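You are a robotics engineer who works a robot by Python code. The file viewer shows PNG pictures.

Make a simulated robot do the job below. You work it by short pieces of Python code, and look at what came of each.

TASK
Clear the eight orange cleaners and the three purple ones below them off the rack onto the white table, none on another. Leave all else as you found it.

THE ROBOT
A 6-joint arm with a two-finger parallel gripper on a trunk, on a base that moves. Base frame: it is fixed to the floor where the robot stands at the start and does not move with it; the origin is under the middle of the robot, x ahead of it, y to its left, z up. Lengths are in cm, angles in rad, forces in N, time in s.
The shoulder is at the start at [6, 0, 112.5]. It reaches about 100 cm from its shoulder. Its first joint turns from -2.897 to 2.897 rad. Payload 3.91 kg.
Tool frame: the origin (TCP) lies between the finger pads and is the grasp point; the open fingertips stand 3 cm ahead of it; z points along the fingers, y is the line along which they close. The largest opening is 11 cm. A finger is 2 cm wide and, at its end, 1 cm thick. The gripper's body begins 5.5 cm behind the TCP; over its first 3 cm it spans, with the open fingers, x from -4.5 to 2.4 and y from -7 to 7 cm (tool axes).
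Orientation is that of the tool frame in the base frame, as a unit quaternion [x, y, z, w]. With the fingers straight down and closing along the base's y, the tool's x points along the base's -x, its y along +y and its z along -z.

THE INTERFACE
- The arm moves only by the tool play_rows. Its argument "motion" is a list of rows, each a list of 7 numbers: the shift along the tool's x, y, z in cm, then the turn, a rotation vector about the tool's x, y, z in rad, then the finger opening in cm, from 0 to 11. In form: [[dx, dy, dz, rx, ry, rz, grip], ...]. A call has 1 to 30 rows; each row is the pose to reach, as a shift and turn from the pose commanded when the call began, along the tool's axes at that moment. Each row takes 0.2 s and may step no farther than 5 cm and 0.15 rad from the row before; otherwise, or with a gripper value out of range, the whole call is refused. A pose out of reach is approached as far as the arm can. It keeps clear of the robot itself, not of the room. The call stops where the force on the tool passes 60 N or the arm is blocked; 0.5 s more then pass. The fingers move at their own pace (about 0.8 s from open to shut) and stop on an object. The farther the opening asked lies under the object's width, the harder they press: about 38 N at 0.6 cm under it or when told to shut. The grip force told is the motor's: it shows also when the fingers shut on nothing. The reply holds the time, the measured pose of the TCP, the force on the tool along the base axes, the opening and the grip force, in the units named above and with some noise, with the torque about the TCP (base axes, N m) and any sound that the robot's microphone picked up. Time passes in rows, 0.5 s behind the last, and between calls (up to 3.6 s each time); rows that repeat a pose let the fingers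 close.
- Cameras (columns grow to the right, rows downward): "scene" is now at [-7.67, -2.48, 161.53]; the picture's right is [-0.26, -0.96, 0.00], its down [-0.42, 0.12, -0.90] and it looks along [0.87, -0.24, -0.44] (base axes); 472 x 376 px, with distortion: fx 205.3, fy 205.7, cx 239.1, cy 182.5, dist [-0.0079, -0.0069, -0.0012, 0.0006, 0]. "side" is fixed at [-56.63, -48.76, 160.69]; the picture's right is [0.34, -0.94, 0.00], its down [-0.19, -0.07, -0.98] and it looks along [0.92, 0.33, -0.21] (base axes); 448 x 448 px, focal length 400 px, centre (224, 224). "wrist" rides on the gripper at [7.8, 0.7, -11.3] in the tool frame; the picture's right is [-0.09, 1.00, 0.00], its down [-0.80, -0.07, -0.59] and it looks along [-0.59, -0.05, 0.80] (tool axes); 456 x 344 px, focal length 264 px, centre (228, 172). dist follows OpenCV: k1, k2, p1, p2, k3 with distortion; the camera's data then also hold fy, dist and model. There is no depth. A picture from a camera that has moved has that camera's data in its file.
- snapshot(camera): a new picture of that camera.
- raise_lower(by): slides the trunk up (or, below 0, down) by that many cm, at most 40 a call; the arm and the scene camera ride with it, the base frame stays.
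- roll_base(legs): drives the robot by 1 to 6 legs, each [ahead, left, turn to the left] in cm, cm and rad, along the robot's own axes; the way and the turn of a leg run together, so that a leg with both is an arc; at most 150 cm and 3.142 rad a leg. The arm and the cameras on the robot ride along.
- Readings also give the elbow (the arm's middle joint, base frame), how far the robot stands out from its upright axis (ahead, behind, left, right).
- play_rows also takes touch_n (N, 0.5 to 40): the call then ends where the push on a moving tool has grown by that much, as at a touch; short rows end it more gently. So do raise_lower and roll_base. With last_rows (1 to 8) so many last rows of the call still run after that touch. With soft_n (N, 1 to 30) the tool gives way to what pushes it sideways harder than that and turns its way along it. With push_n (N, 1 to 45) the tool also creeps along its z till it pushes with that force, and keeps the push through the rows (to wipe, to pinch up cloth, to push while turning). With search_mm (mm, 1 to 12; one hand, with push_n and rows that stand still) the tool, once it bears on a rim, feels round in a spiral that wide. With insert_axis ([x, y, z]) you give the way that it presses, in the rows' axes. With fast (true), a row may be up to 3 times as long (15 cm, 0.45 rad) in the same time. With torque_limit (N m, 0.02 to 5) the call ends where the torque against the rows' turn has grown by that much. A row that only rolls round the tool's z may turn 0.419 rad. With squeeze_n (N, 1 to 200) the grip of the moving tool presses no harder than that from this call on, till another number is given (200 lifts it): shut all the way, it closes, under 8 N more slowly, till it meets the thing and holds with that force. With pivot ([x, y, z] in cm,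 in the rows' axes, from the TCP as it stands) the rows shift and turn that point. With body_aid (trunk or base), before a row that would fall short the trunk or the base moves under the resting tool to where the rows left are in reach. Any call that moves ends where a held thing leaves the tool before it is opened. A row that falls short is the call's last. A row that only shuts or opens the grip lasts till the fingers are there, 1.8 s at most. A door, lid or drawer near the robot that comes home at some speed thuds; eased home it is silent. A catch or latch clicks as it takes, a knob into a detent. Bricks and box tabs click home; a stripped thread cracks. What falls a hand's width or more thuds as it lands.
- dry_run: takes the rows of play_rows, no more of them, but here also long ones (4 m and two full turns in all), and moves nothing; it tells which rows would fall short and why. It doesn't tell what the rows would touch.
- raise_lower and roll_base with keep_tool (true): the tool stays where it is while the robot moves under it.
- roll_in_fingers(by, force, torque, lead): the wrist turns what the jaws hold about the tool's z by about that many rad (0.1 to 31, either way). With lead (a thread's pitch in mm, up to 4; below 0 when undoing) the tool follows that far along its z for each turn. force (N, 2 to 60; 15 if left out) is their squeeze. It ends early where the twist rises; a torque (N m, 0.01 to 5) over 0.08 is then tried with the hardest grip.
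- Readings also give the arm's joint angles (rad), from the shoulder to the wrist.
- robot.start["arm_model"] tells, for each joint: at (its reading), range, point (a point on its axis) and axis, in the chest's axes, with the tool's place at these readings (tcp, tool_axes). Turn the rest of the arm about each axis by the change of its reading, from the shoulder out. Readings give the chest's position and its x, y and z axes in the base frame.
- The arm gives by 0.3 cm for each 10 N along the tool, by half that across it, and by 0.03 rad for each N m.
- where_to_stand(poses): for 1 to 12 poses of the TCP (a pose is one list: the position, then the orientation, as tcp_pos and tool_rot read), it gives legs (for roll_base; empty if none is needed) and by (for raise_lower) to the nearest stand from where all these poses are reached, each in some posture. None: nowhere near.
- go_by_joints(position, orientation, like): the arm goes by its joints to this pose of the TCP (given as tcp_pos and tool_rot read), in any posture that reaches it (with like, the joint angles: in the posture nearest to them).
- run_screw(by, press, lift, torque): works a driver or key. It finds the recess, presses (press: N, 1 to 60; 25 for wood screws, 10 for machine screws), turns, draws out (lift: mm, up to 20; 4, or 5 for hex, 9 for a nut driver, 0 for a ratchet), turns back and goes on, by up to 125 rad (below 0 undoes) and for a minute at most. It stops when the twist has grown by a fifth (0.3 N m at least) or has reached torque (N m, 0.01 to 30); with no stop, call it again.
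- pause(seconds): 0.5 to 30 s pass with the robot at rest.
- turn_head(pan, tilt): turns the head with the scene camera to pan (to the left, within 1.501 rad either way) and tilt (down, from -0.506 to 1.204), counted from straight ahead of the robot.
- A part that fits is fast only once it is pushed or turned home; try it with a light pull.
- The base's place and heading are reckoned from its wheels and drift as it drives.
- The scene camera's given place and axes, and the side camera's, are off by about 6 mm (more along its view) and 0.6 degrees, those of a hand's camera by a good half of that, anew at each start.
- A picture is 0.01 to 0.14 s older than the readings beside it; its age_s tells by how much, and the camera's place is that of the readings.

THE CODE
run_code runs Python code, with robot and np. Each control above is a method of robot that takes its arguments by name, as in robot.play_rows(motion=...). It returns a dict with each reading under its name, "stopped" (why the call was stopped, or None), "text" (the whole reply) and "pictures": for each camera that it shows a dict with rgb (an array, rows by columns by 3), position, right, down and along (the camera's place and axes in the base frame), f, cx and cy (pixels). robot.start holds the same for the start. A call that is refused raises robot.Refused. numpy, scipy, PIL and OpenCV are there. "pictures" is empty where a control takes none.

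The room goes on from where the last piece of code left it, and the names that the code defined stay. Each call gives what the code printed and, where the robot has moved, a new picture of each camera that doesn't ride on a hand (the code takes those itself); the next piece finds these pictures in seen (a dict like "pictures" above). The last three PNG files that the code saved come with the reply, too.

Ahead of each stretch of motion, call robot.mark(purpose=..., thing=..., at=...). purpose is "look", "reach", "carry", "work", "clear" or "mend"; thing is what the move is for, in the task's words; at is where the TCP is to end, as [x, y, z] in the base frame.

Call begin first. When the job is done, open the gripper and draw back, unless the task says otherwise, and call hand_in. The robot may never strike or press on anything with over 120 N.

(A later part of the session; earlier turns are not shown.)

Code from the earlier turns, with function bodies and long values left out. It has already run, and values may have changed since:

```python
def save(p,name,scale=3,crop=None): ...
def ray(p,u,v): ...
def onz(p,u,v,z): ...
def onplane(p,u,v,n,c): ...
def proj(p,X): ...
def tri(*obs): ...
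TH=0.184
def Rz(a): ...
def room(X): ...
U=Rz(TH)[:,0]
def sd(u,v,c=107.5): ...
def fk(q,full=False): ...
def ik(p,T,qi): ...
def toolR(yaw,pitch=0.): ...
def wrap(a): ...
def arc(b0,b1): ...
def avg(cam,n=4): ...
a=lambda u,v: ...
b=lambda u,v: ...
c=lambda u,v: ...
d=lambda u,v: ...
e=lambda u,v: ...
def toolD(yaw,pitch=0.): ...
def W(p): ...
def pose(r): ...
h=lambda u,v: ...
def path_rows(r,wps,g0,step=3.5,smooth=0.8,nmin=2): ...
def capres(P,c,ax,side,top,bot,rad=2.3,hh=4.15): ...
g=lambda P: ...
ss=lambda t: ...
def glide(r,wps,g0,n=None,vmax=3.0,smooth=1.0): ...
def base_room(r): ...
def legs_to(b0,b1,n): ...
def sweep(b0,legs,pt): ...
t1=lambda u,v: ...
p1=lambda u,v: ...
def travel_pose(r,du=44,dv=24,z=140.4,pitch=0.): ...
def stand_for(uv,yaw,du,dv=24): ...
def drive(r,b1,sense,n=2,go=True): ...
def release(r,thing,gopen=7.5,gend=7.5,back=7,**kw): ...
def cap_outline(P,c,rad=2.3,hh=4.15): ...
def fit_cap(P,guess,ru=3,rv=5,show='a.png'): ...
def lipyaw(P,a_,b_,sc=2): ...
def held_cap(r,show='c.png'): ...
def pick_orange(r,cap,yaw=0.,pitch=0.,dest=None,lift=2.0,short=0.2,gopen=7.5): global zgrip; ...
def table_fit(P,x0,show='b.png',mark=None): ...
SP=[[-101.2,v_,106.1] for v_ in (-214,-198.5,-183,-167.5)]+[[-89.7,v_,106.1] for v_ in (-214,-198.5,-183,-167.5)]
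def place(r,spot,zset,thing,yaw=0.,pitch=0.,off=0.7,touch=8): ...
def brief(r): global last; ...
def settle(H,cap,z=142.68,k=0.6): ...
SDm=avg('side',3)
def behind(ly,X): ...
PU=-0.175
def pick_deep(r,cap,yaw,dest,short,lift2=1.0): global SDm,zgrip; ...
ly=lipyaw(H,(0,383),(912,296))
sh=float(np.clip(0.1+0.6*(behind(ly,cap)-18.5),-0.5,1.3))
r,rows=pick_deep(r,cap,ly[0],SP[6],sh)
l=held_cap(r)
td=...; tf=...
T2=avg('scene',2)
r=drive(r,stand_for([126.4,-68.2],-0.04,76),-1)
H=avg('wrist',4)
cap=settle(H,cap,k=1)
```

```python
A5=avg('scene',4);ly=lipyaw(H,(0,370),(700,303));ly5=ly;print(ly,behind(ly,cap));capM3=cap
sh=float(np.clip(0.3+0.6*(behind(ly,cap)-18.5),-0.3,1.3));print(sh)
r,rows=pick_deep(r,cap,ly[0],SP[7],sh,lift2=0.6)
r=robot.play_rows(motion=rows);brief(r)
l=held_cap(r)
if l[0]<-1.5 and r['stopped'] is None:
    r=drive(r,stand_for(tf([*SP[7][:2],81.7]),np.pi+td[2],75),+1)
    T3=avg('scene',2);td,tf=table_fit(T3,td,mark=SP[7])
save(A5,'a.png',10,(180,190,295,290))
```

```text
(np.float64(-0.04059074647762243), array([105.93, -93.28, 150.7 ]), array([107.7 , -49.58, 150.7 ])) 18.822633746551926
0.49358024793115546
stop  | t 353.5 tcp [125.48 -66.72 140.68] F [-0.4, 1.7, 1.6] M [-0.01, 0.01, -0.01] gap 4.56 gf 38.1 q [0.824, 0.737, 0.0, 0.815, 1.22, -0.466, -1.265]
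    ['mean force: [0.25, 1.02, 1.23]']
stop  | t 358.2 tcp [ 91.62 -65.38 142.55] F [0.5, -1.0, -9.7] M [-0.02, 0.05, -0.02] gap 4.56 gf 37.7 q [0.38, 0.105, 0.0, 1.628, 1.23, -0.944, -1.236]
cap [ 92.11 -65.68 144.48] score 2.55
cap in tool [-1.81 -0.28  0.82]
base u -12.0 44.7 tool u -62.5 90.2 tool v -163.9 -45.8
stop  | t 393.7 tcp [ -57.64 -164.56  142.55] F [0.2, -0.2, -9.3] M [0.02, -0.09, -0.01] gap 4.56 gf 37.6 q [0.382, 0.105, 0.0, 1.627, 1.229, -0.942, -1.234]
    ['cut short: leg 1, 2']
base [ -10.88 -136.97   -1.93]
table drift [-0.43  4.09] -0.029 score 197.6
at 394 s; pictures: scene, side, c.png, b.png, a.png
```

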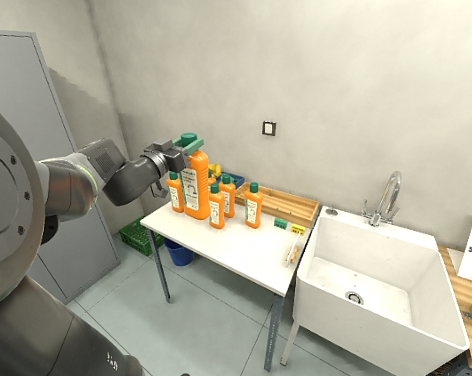

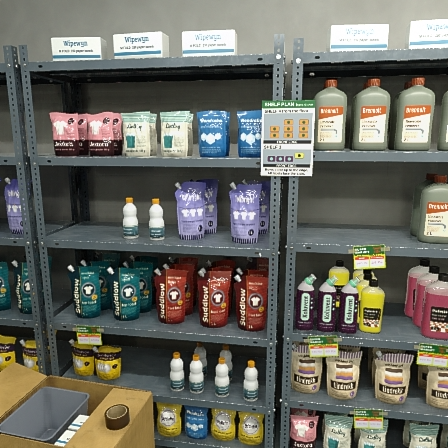

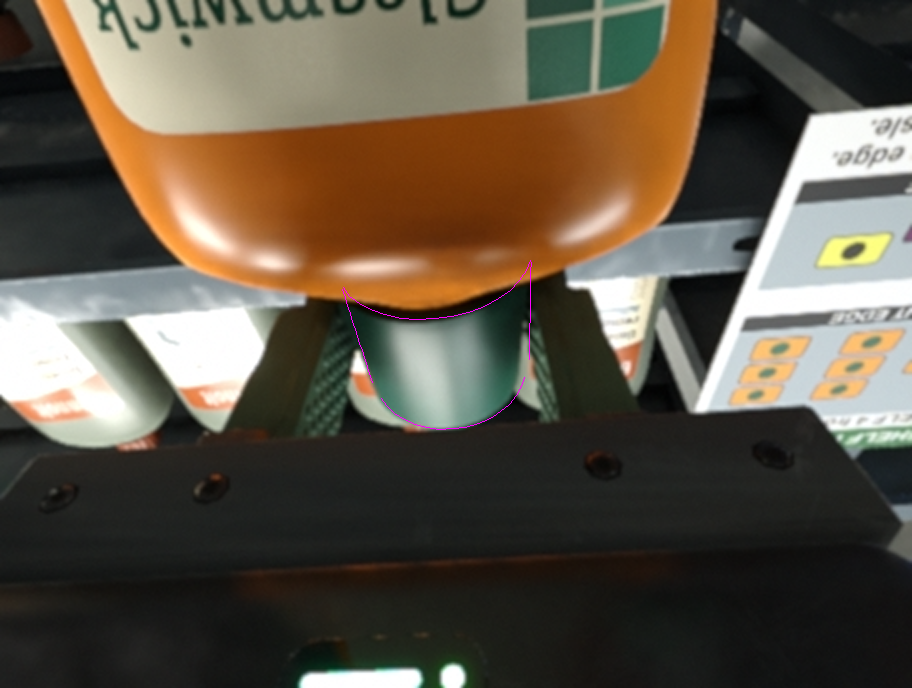

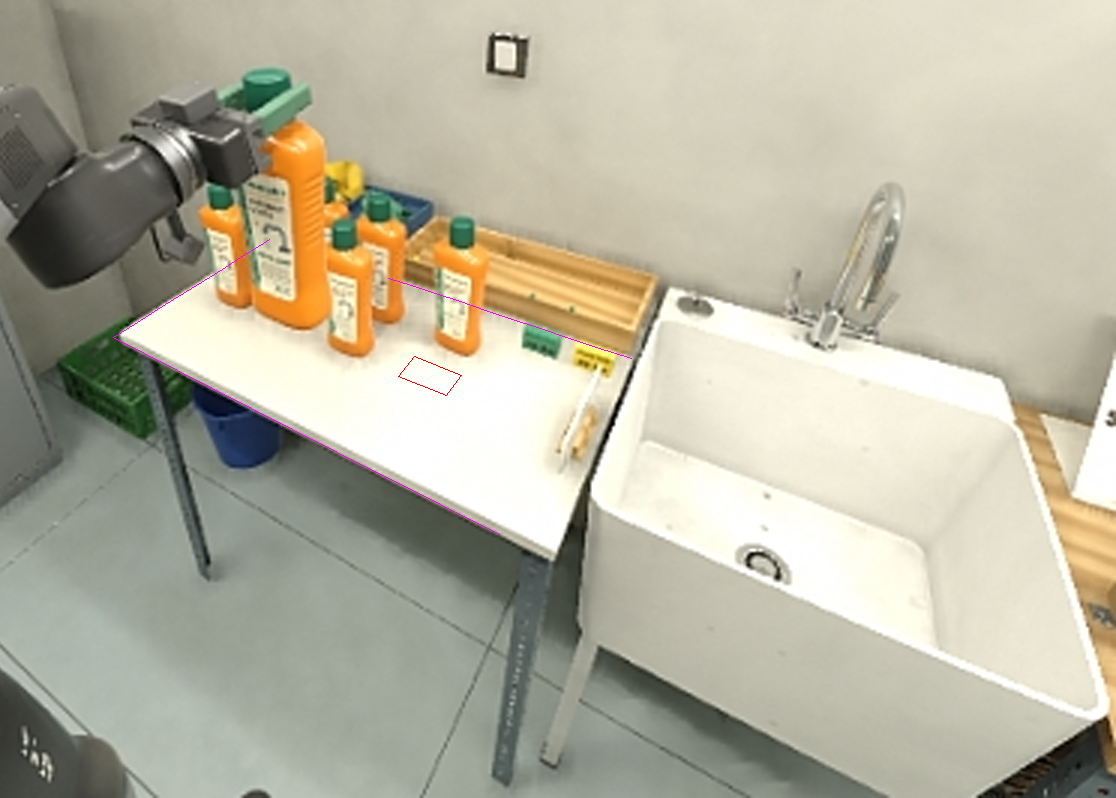

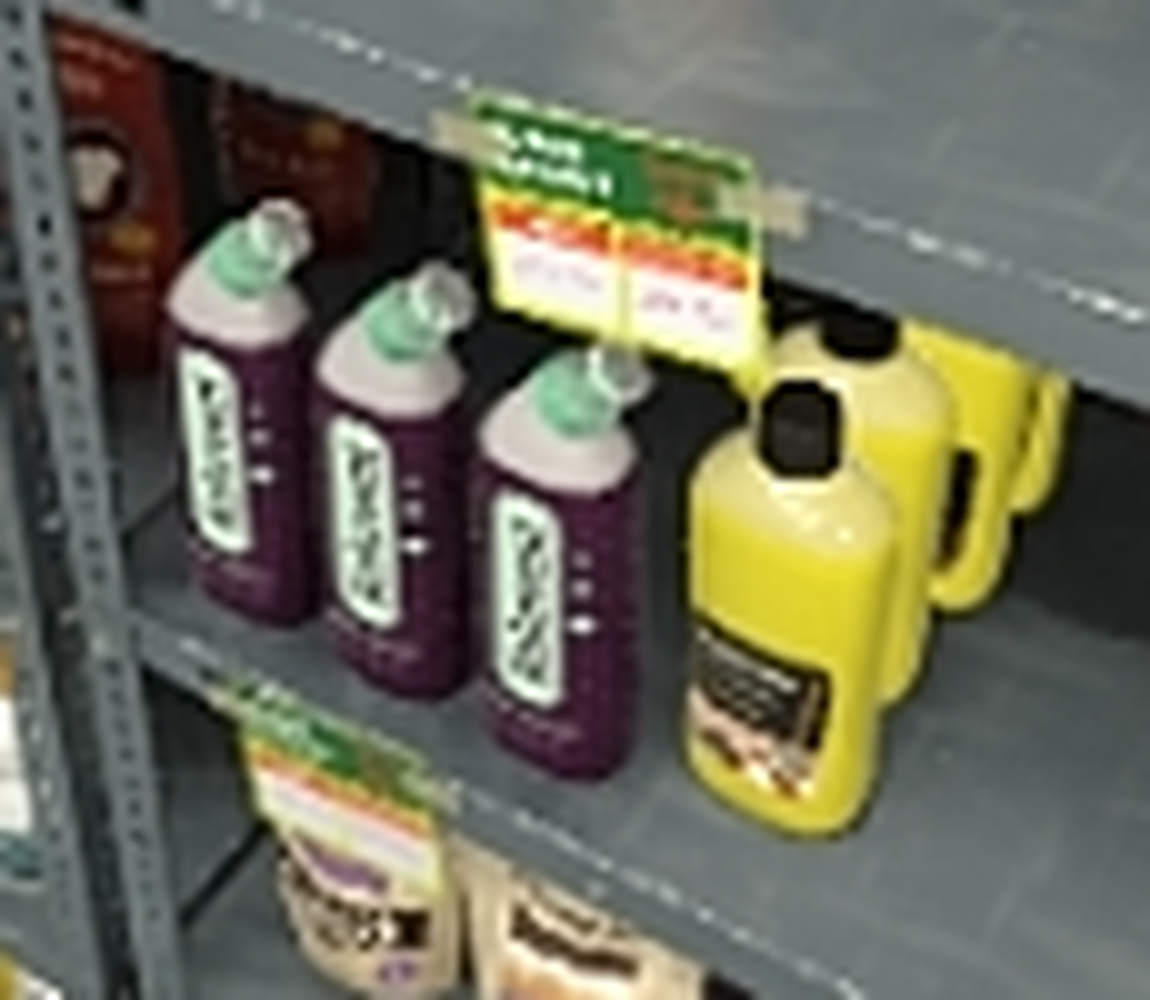

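```python
r=place(r,[SP[7][0]-0.7,SP[7][1]-0.8],zgrip-34.05,"orange cleaner",pitch=PU,off=0.4)
r=release(r,"orange cleaner",gend=9,back=14,z=92)
T2=avg('scene',2);save(T2,'b.png',4,(100,140,382,366))
robot.mark(purpose="reach",thing="purple cleaner",at=W([111,-67.8,91.5]).tolist())
r=drive(r,stand_for([112.1,-68.8],-0.04,62),-1)
H=avg('wrist',4);save(H,'a.png',2.5);A6=avg('scene',3);save(A6,'c.png',7,(150,170,300,300))
```

```text
stop  | t 398.5 tcp [ -89.78 -163.91  107.59] F [-0.4, 0.2, -8.6] M [0.04, -0.1, 0.01] gap 4.56 gf 38.4 q [0.747, 1.175, 0.0, 1.084, 0.595, -0.981, -0.459]
stop stopped in row 6: the force on the tool changed by as much a | t 400.2 tcp [ -89.92 -164.01  106.55] F [0.6, -0.2, -5.3] M [0.02, -0.21, 0.0] gap 4.56 gf 38.2 q [0.747, 1.196, 0.0, 1.072, 0.595, -0.986, -0.456]
stop  | t 405.5 tcp [ -57.76 -166.2    92.02] F [0.2, -0.4, 0.4] M [-0.01, 0.02, 0.0] gap 9.09 gf 0.0 q [0.314, 1.304, 0.0, 1.74, 0.909, -1.52, -0.073]
base u -10.8 46.9 tool u -62.1 94.7 tool v -164.3 -46.6
stop  | t 413.6 tcp [ 94.51 -67.82  91.86] F [-0.4, -0.3, -0.3] M [0.0, -0.01, 0.0] gap 9.09 gf 0.1 q [0.316, 1.297, 0.0, 1.745, 0.908, -1.511, -0.079]
    ['cut short: leg 1, 2']
base [ 47.05 -96.1    1.19]
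at 414 s; pictures: scene, side, b.png, a.png, c.png
```

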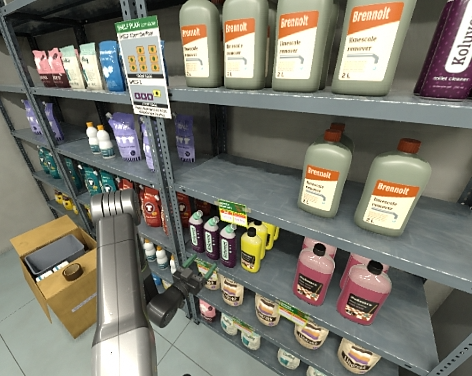

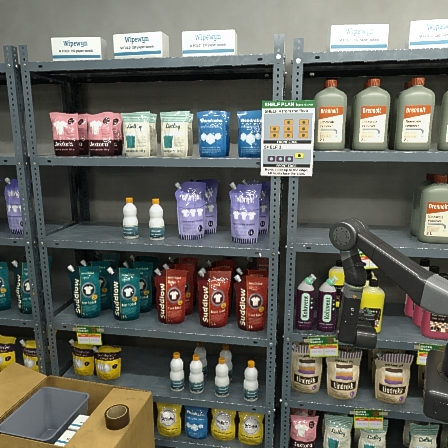

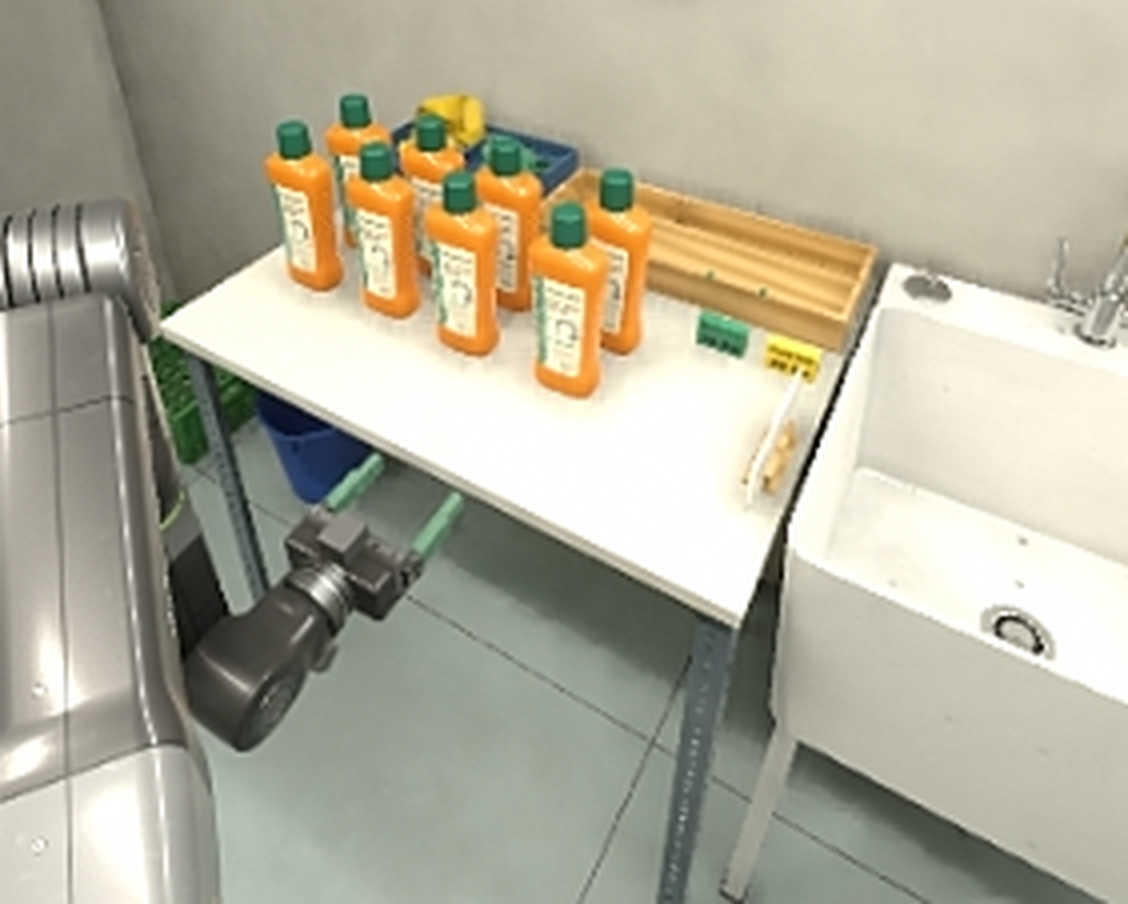

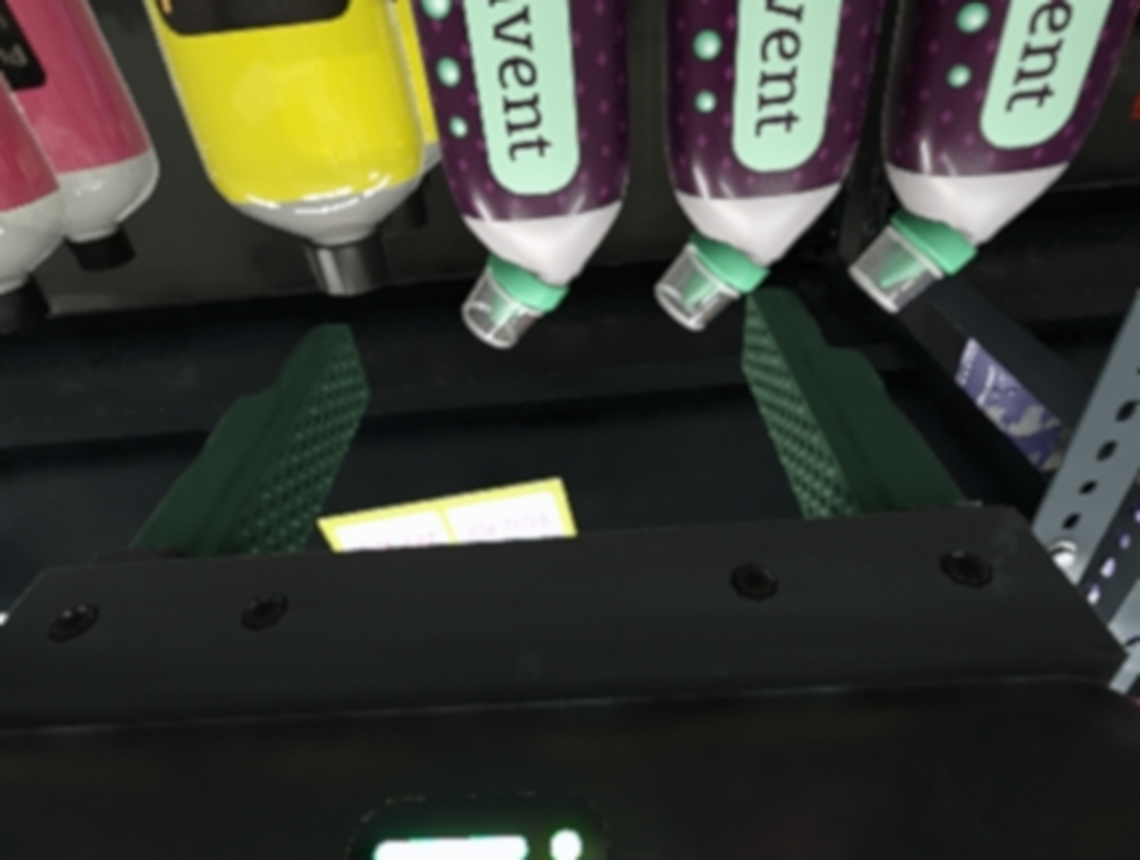

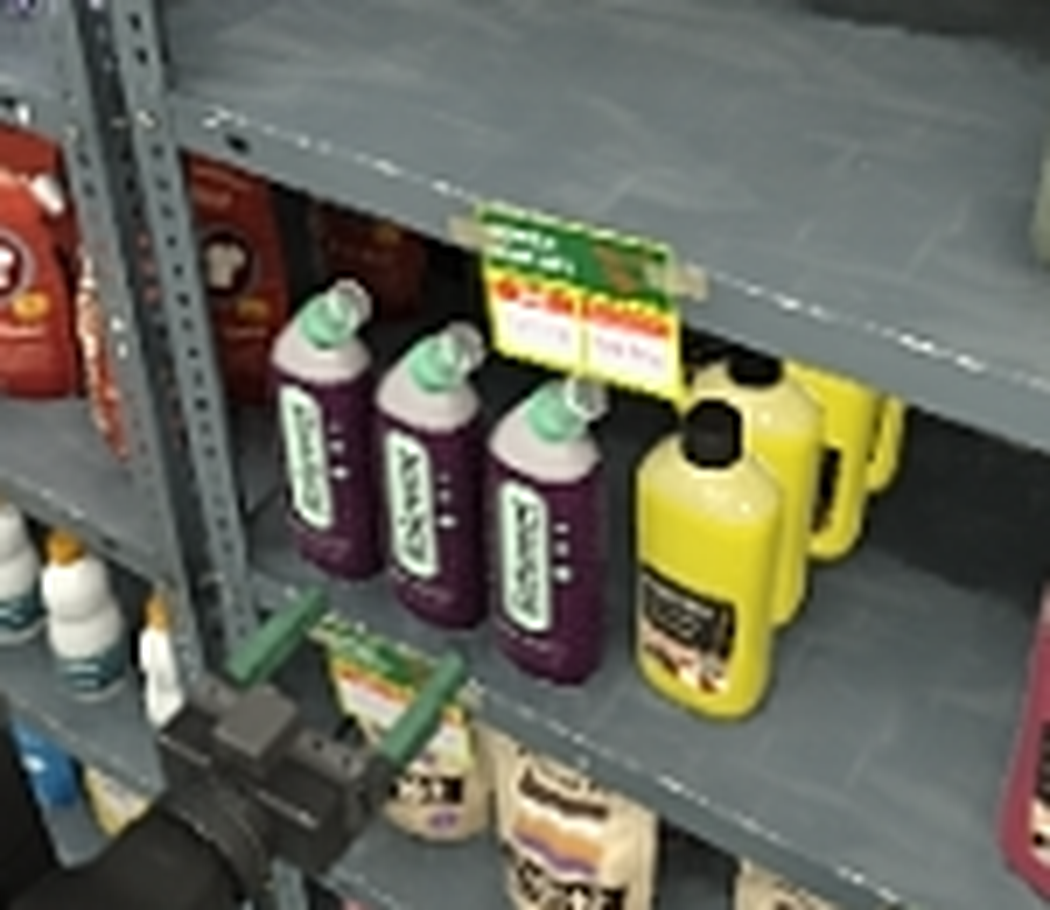

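```python
Hp=H;h=lambda u,v:(Hp,u/2.5,v/2.5);a6=lambda u,v:(A6,150+u/7,170+v/7)
for n,o in dict(p3tip=(h(484,326),a6(586,400)),p2tip=(h(677,308),a6(463,341)),p1tip=(h(871,290),a6(350,297)),p3lab=(h(535,195),a6(519,484)),p2lab=(h(776,171),a6(402,433)),p1lab=(h(1022,149),a6(297,387)),ycap=(h(352,285),a6(714,415)),signL=(h(560,477),a6(499,357)),signR=(h(316,521),a6(681,403))).items():
    X,er=tri(*o);print(n,room(X),er)
for uu in (112,113):
  print(uu)
  for n,o in dict(p3r_top=h(463,216),p3l_top=h(621,202),p3r=h(441,150),p3l=h(630,140),p3r2=h(428,80),p3l2=h(629,70),p3r3=h(412,5),p3l3=h(628,5),p2r=h(667,135),p2l=h(862,118),p2r3=h(665,5),p2r_top=h(675,192),p2l_top=h(841,183),p1r=h(885,115),p1l=h(1102,95),p1r_top=h(886,166),p1l_top=h(1066,163)).items(): print('  ',n,room(onplane(*o,U,uu)))
print('yellow',room(onplane(*h(421,140),U,116.5)),'post',room(onplane(*h(1138,295),U,108.5)))
p,T=pose(r)
for n,o in dict(Rtip_in=h(350,324),Rtip_out=h(313,326),Rstep_in=h(270,390),Rstep_out=h(237,398),Rbase=h(133,545),Ltip_in=h(748,292),Ltip_out=h(795,290),Lstep_in=h(828,346),Lstep_out=h(860,349),Lbase=h(960,500)).items():
    X=onplane(*o,T[:,0],(p+T[:,0])@T[:,0]);print(n,T.T@(X-p))
```

```text
p3tip [112.02 -73.13  99.1 ] [0.2, 0.2]
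p2tip [113.13 -63.41  99.49] [0.44, 0.44]
p1tip [113.74 -53.77  99.54] [0.51, 0.51]
p3lab [109.49 -69.48  92.31] [0.34, 0.34]
p2lab [110.13 -59.91  92.35] [0.44, 0.44]
p1lab [110.76 -50.37  92.41] [0.41, 0.41]
ycap [115.55 -80.55  97.99] [0.2, 0.2]
signL [107.23 -69.78 104.92] [0.16, 0.16]
signR [106.63 -82.18 106.57] [0.22, 0.22]
112
   p3r_top [112.   -73.34  93.56]
   p3l_top [112.   -66.38  93.49]
   p3r [112.   -73.74  90.76]
   p3l [112.  -65.9  91. ]
   p3r2 [112.   -73.72  88.15]
   p3l2 [112.   -65.86  88.46]
   p3r3 [112.   -73.78  85.65]
   p3l3 [112.   -65.82  86.33]
   p2r [112.   -64.4   90.93]
   p2l [112.   -56.7   90.92]
   p2r3 [112.   -64.47  86.45]
   p2r_top [112.   -64.06  93.25]
   p2l_top [112.   -57.13  93.41]
   p1r [112.   -55.82  90.88]
   p1l [112.   -47.71  90.83]
   p1r_top [112.   -55.41  92.86]
   p1l_top [112.   -48.19  93.32]
113
   p3r_top [113.   -73.56  93.89]
   p3l_top [113.   -66.36  93.81]
   p3r [113.   -73.98  90.99]
   p3l [113.   -65.87  91.24]
   p3r2 [113.   -73.96  88.28]
   p3l2 [113.   -65.82  88.6 ]
   p3r3 [113.   -74.02  85.7 ]
   p3l3 [113.   -65.78  86.41]
   p2r [113.   -64.32  91.16]
   p2l [113.   -56.35  91.15]
   p2r3 [113.   -64.39  86.53]
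   p2r_top [113.   -63.97  93.56]
   p2l_top [113.   -56.8   93.73]
   p1r [113.   -55.44  91.11]
   p1l [113.   -47.05  91.06]
   p1r_top [113.   -55.01  93.16]
   p1l_top [113.   -47.54  93.63]
yellow [116.5  -75.68  91.26] post [108.5  -45.83  97.71]
Rtip_in [ 1.   -5.07  2.26]
Rtip_out [ 1.   -5.96  2.31]
Rstep_in [ 1.   -5.96 -0.39]
Rstep_out [ 1.   -6.54 -0.6 ]
Rbase [ 1.   -6.48 -4.53]
Ltip_in [1.   3.98 2.29]
Ltip_out [1.   4.99 2.21]
Lstep_in [ 1.    4.94 -0.29]
Lstep_out [ 1.    5.47 -0.49]
Lbase [ 1.    5.39 -4.64]
at 414 s; pictures: none, as the robot has not moved
```

```python
YP=-0.05;Tg=toolD(TH+YP);f=Tg[:,2];lf=Tg[:,1]
cen=W([112.4,-69.87,89.8])+0.545*lf
gp=cen-1.5*f-0.06*lf
robot.mark(purpose="reach",thing="purple cleaner",at=gp.tolist())
r=robot.play_rows(motion=glide(r,[(gp-4.2*f,Tg,8.6)],8.6,vmax=3));brief(r)
H=avg('wrist',3);save(H,'a.png',2.5);A7=avg('scene',3);save(A7,'c.png',10,(180,190,290,290))
```

```text
stop  | t 416.0 tcp [106.8  -69.23  89.78] F [-0.2, 0.6, 0.6] M [0.0, 0.01, 0.0] gap 8.57 gf 0.1 q [0.534, 1.34, 0.0, 1.494, 0.73, -1.339, -0.204]
at 416 s; pictures: scene, side, a.png, c.png
```

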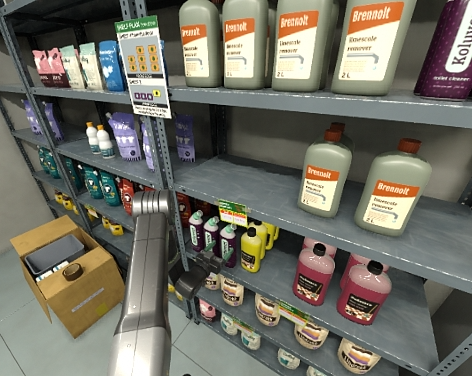

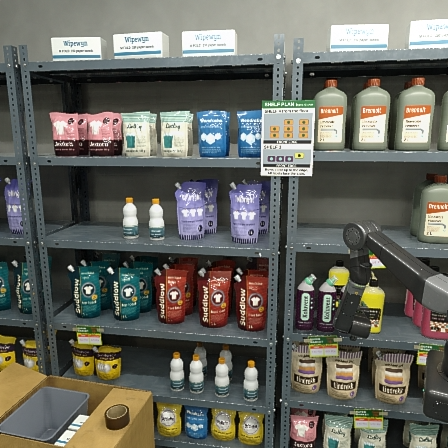

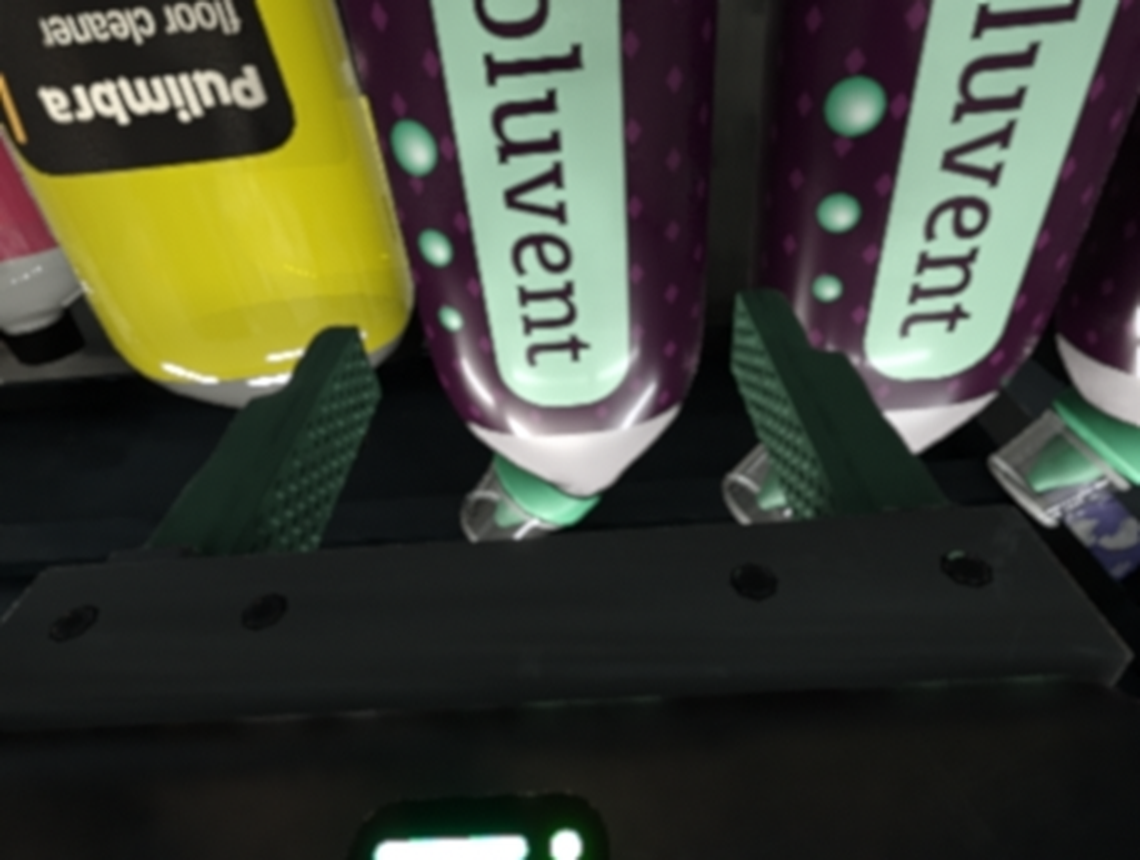

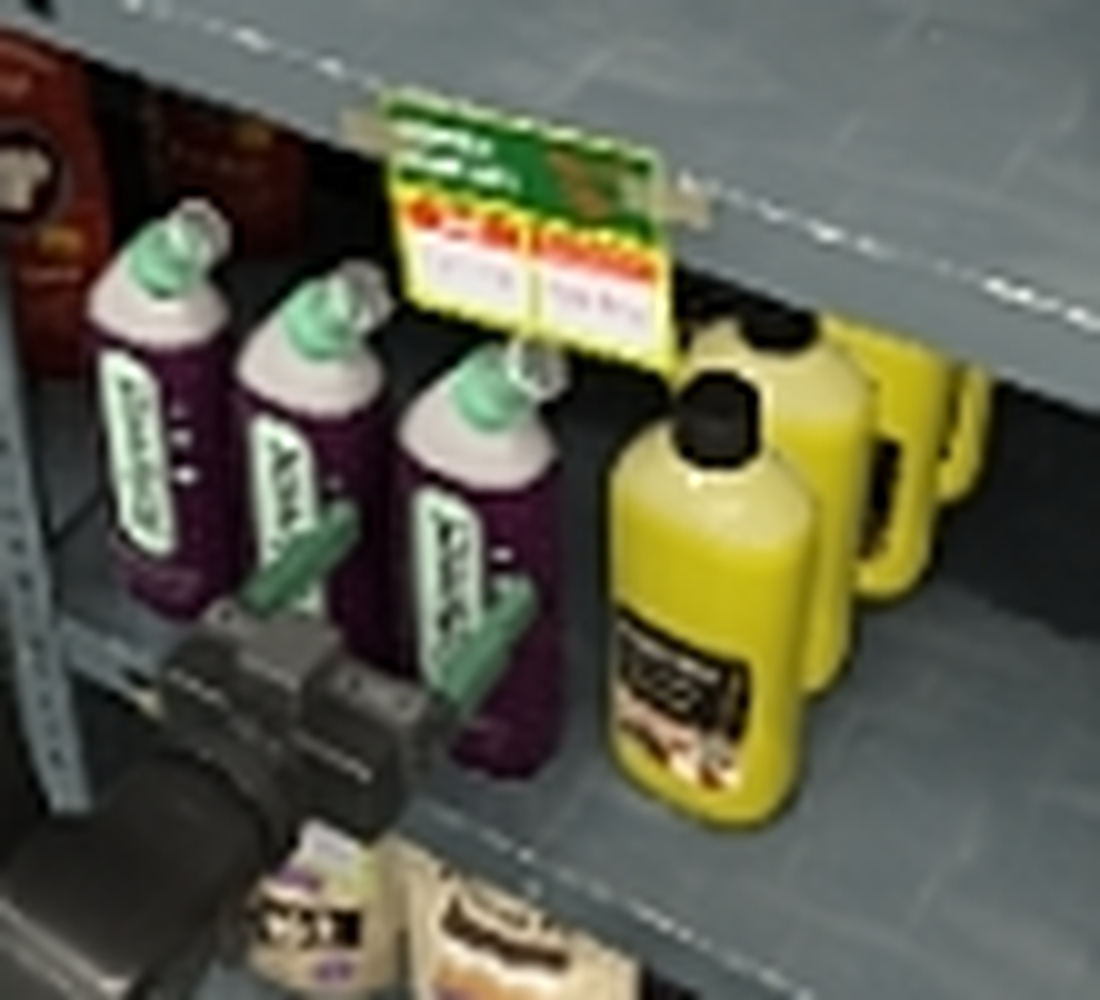

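```python
def edge_tool(r,H,u,v,zz):
    p,T=pose(r);X=onplane(H,u/2.5,v/2.5,T[:,2],p@T[:,2]+zz);return T.T@(X-p)+[0,0.545,0]
print('label',room(tri(h(535,195),(H,566/2.5,408/2.5))[0]),room(tri(h(707,45),(H,838/2.5,213/2.5))[0]))
eR,eL,eN=[edge_tool(r,H,u,v,5.2) for u,v in ((408,255),(707,235),(760,230))];print(eR,eL,eN)
dy=float((eR[1]+eL[1])/2-0.05);assert abs(dy)<0.4
rows=[[0,dy*min(1,i/2),4.2*min(1,i/9),0,0,0,8.6] for i in range(1,10)]
r=robot.play_rows(motion=rows,touch_n=3);brief(r)
H=avg('wrist',2);save(H,'a.png',2)
if r['stopped'] is None:
    r=robot.play_rows(motion=[[0,0,0,0,0,0,0]]*3);brief(r);zgrip=r['tcp_pos'][2]
    Hg=avg('wrist',2);save(Hg,'b.png',2)
A7=avg('scene',3);save(A7,'c.png',10,(180,190,290,290))
```

```text
label [110.94 -69.88  92.58] [111.72 -62.88  87.78]
[ 1.66 -3.57  5.2 ] [1.51 4.17 5.2 ] [1.53 5.51 5.2 ]
stop  | t 418.2 tcp [111.15 -69.11  89.92] F [0.1, -0.7, -1.1] M [0.01, 0.03, -0.01] gap 8.57 gf 0.1 q [0.586, 1.347, 0.0, 1.393, 0.695, -1.257, -0.255]
stop  | t 419.3 tcp [111.03 -69.19  90.18] F [-1.7, -0.9, 0.2] M [0.05, -0.04, 0.01] gap 7.7 gf 38.3 q [0.586, 1.349, 0.0, 1.393, 0.695, -1.26, -0.251]
    ['mean force: [-0.55, -0.85, 0.51]']
at 419 s; pictures: scene, side, a.png, b.png, c.png
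```

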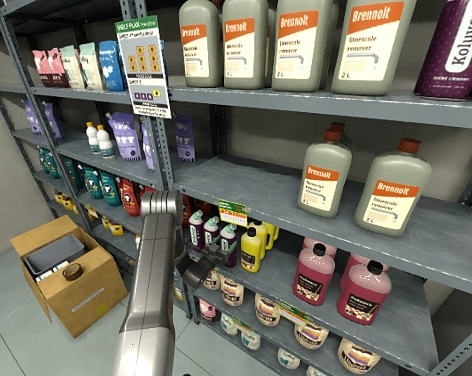

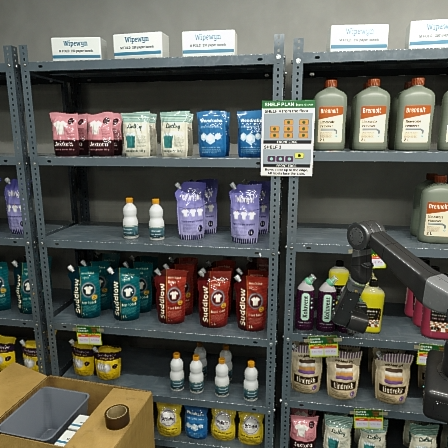

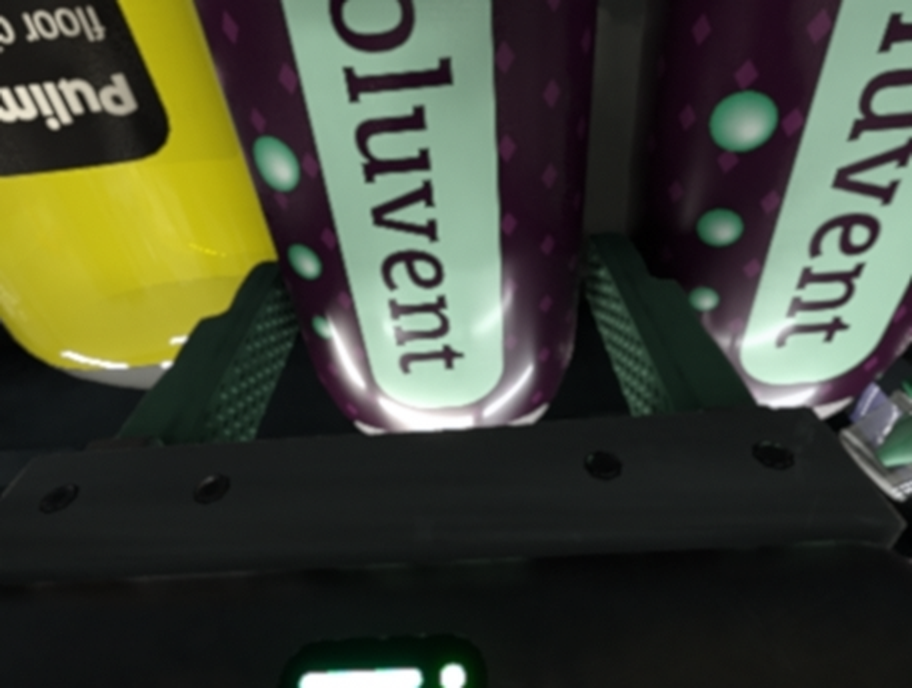

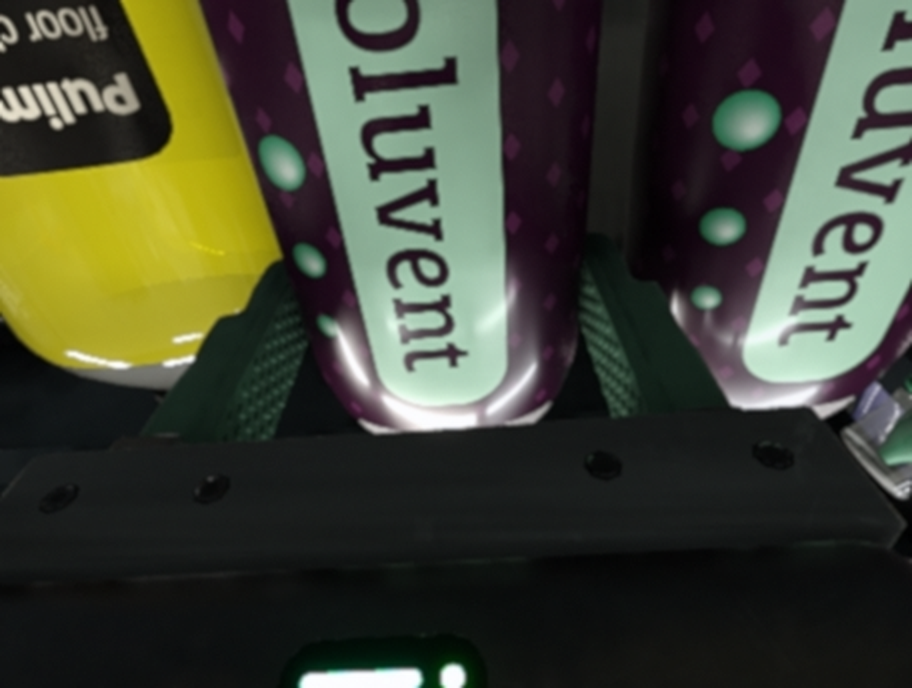

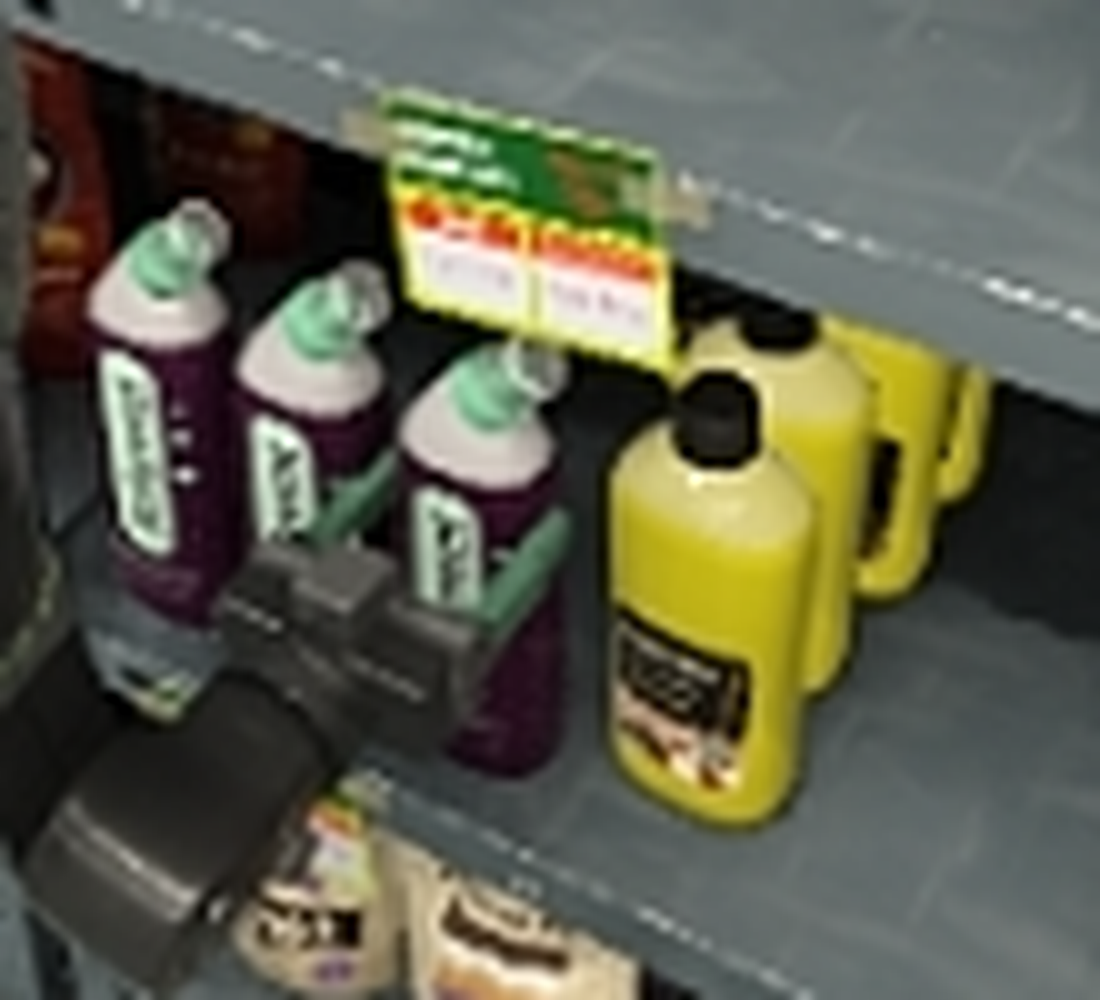

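```python
PS=[[-78.7,-206.5,98.5],[-78.7,-191.5,98.5],[-78.7,-176,98.5]]
robot.mark(purpose="carry",thing="purple cleaner",at=W(PS[0]).tolist())
rows=[[float(-2*ss(i/6)),0,0,0,0,0,0] for i in range(1,7)]
r=robot.play_rows(motion=rows);brief(r)
p,T=pose(r);print('com ahead',100*(np.array(r['moment'])@T[:,1])/-r['force'][2])
H=avg('wrist',2);save(H,'a.png',2)
```

```text
stop  | t 420.8 tcp [110.95 -69.27  91.96] F [-0.8, -0.1, -7.5] M [-0.05, 0.18, 0.0] gap 7.7 gf 37.5 q [0.586, 1.299, 0.0, 1.426, 0.698, -1.237, -0.265]
com ahead 2.4671893153302507
at 421 s; pictures: scene, side, a.png
```

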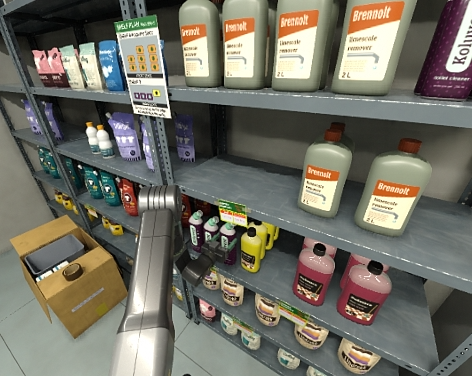

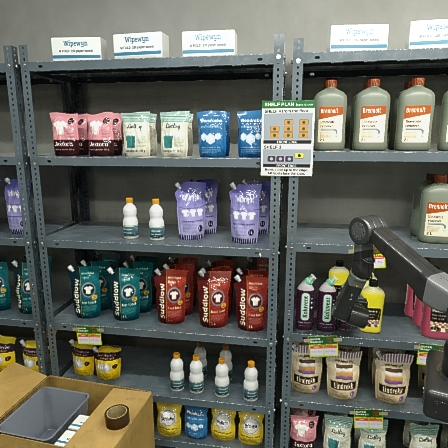

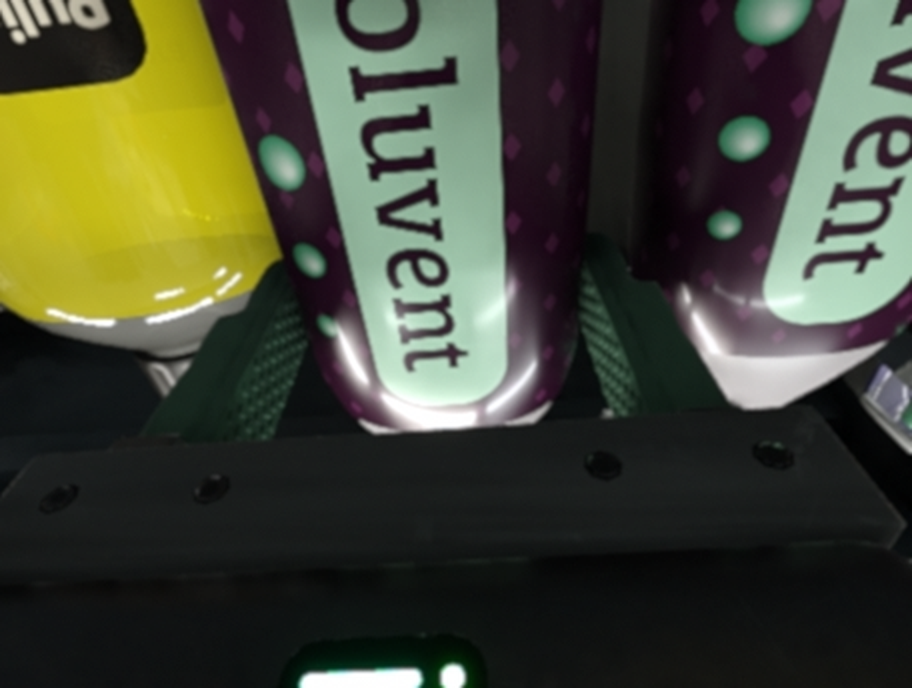

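```python
def out_purple(r):
    p,T=pose(r);f=T[:,2]*[1,1,0];pe,_=travel_pose(r);back=(p-pe)@f+1
    e=p-back*f;e[2]=103
    r=robot.play_rows(motion=glide(r,[(p-12*f+[0,0,0.3],None,0),(e,None,0)],0,vmax=2.4,smooth=1.5));brief(r);return r
def slip(Ha,Hb):
    m=lambda P:((P['rgb'][...,1].astype(int)-P['rgb'][...,0]>14)&(P['rgb'][...,1]>90))[100:212,140:280]
    A,B=m(Ha),m(Hb);iou=(A&B).sum()/max(1,(A|B).sum());print('label overlap',round(iou,3));return iou
r=out_purple(r)
H=avg('wrist',2);save(H,'a.png',2)
if slip(Hg,H)>0.8 and r['stopped'] is None:
    r=drive(r,stand_for(tf([*PS[0][:2],81.7]),np.pi+td[2],68),+1)
    T3=avg('scene',2);td,tf=table_fit(T3,td,mark=PS[0])
    H=avg('wrist',2);save(H,'a.png',2);slip(Hg,H)
```

```text
stop  | t 424.2 tcp [ 93.55 -68.24 102.77] F [-0.2, -0.3, -8.7] M [-0.01, 0.2, -0.01] gap 7.7 gf 37.8 q [0.298, 0.988, 0.0, 1.885, 0.96, -1.415, -0.218]
label overlap 0.949
base u -9.4 46.2 tool u -62.1 91.9 tool v -203.2 -56.0
stop  | t 432.1 tcp [ -57.6  -201.85  102.86] F [0.0, -0.6, -8.0] M [0.01, -0.2, -0.03] gap 7.7 gf 38.3 q [0.298, 0.986, 0.0, 1.887, 0.96, -1.415, -0.216]
    ['cut short: leg 1, 2']
base [ -11.44 -174.14   -1.96]
table drift [-1.39  2.22] -0.039 score 102.0
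label overlap 0.967
at 432 s; pictures: scene, side, b.png, a.png
```

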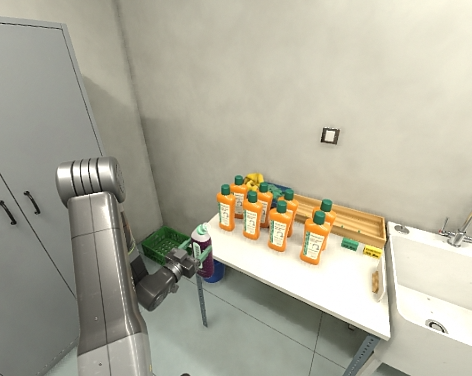

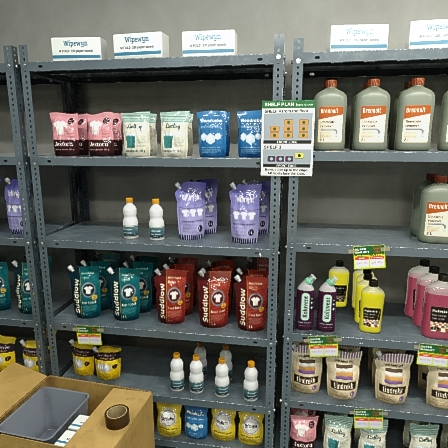

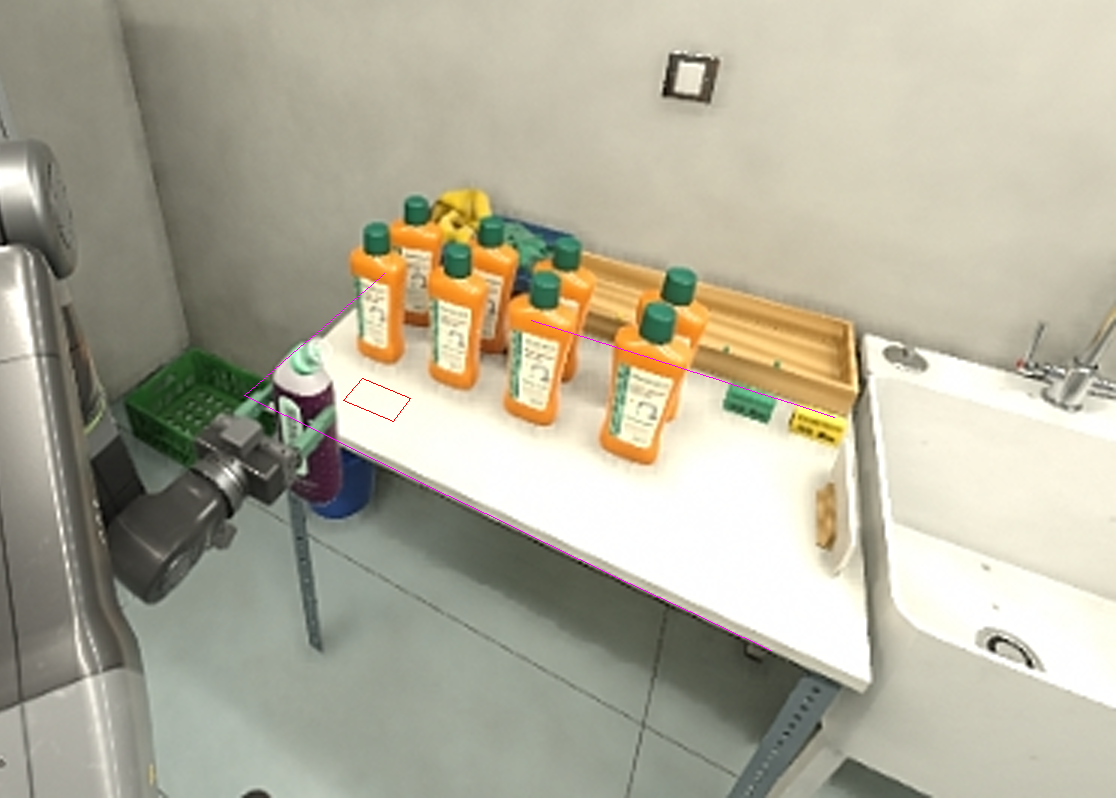

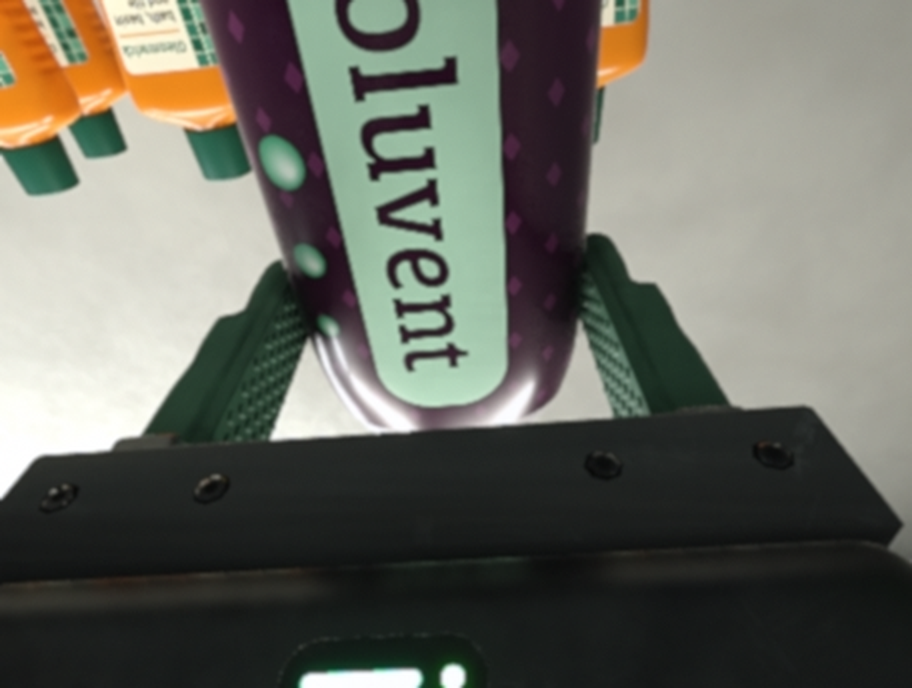

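```python
def place_p(r,spot,zset,yaw=0.,off=2.2,margin=0.9,tol=0.8):
    ya=TH+np.pi+td[2]+yaw;Tg=toolD(ya);gp=W(tf([spot[0],spot[1],81.7]))-off*Rz(ya)[:,0];gp[2]=zset
    robot.mark(purpose="carry",thing="purple cleaner",at=gp.tolist())
    rows=glide(r,[(gp-2*Rz(ya)[:,0]+[0,0,3.5],Tg,0),(gp+[0,0,margin],Tg,0)],0,vmax=2.6,smooth=1.5)
    dr=robot.dry_run(motion=rows)['text'];assert 'every row' in dr,dr
    r=robot.play_rows(motion=rows);brief(r);assert r['stopped'] is None
    p,T=pose(r)
    r=robot.play_rows(motion=[[*map(float,T.T@[0,0,-0.3*i]),0,0,0,0] for i in range(1,int((margin+2.2)/0.3)+1)],touch_n=7);brief(r)
    assert r['stopped'] and abs(r['tcp_pos'][2]-zset)<tol
    return r
r=place_p(r,[PS[0][0]-0.3,PS[0][1]+1.5],zgrip+8.4,margin=2.0,tol=1.9);dzp=r['tcp_pos'][2]-zgrip;print(dzp)
r=release(r,"purple cleaner",gopen=9.6,gend=8.7,back=12,z=92)
T2=avg('scene',2);save(T2,'b.png',4,(140,150,422,376))
robot.mark(purpose="reach",thing="purple cleaner",at=W([112.3,-60,90]).tolist())
r=drive(r,stand_for([113.8,-61],-0.05,63),-1)
H=avg('wrist',4);save(H,'a.png',2.5);A6=avg('scene',3);save(A6,'c.png',7,(150,170,300,300))
```

```text
stop  | t 435.7 tcp [ -78.75 -203.26  100.52] F [0.0, -0.2, -8.7] M [0.01, -0.24, 0.02] gap 7.7 gf 38.3 q [0.593, 1.131, 0.0, 1.374, 0.742, -1.073, -0.41]
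stop stopped in row 11: the force on the tool changed by as much  | t 438.3 tcp [ -78.96 -203.22   98.17] F [-0.1, -0.2, -4.1] M [0.1, -0.03, 0.01] gap 7.7 gf 37.8 q [0.593, 1.19, 0.0, 1.349, 0.728, -1.103, -0.386]
7.989999999999995
stop  | t 443.0 tcp [ -58.66 -202.14   91.93] F [-0.5, 0.0, 0.0] M [0.0, 0.02, -0.05] gap 8.75 gf 0.0 q [0.312, 1.3, 0.0, 1.749, 0.908, -1.511, -0.075]
base u -12.1 47.3 tool u -65.7 94.9 tool v -199.9 -48.0
stop  | t 450.9 tcp [ 94.21 -58.42  91.93] F [-0.3, -0.3, -0.4] M [0.0, 0.02, 0.01] gap 8.75 gf 0.0 q [0.311, 1.3, 0.0, 1.751, 0.908, -1.511, -0.073]
    ['cut short: leg 1, 2']
base [ 47.55 -87.29   1.2 ]
at 451 s; pictures: scene, side, b.png, a.png, c.png
```

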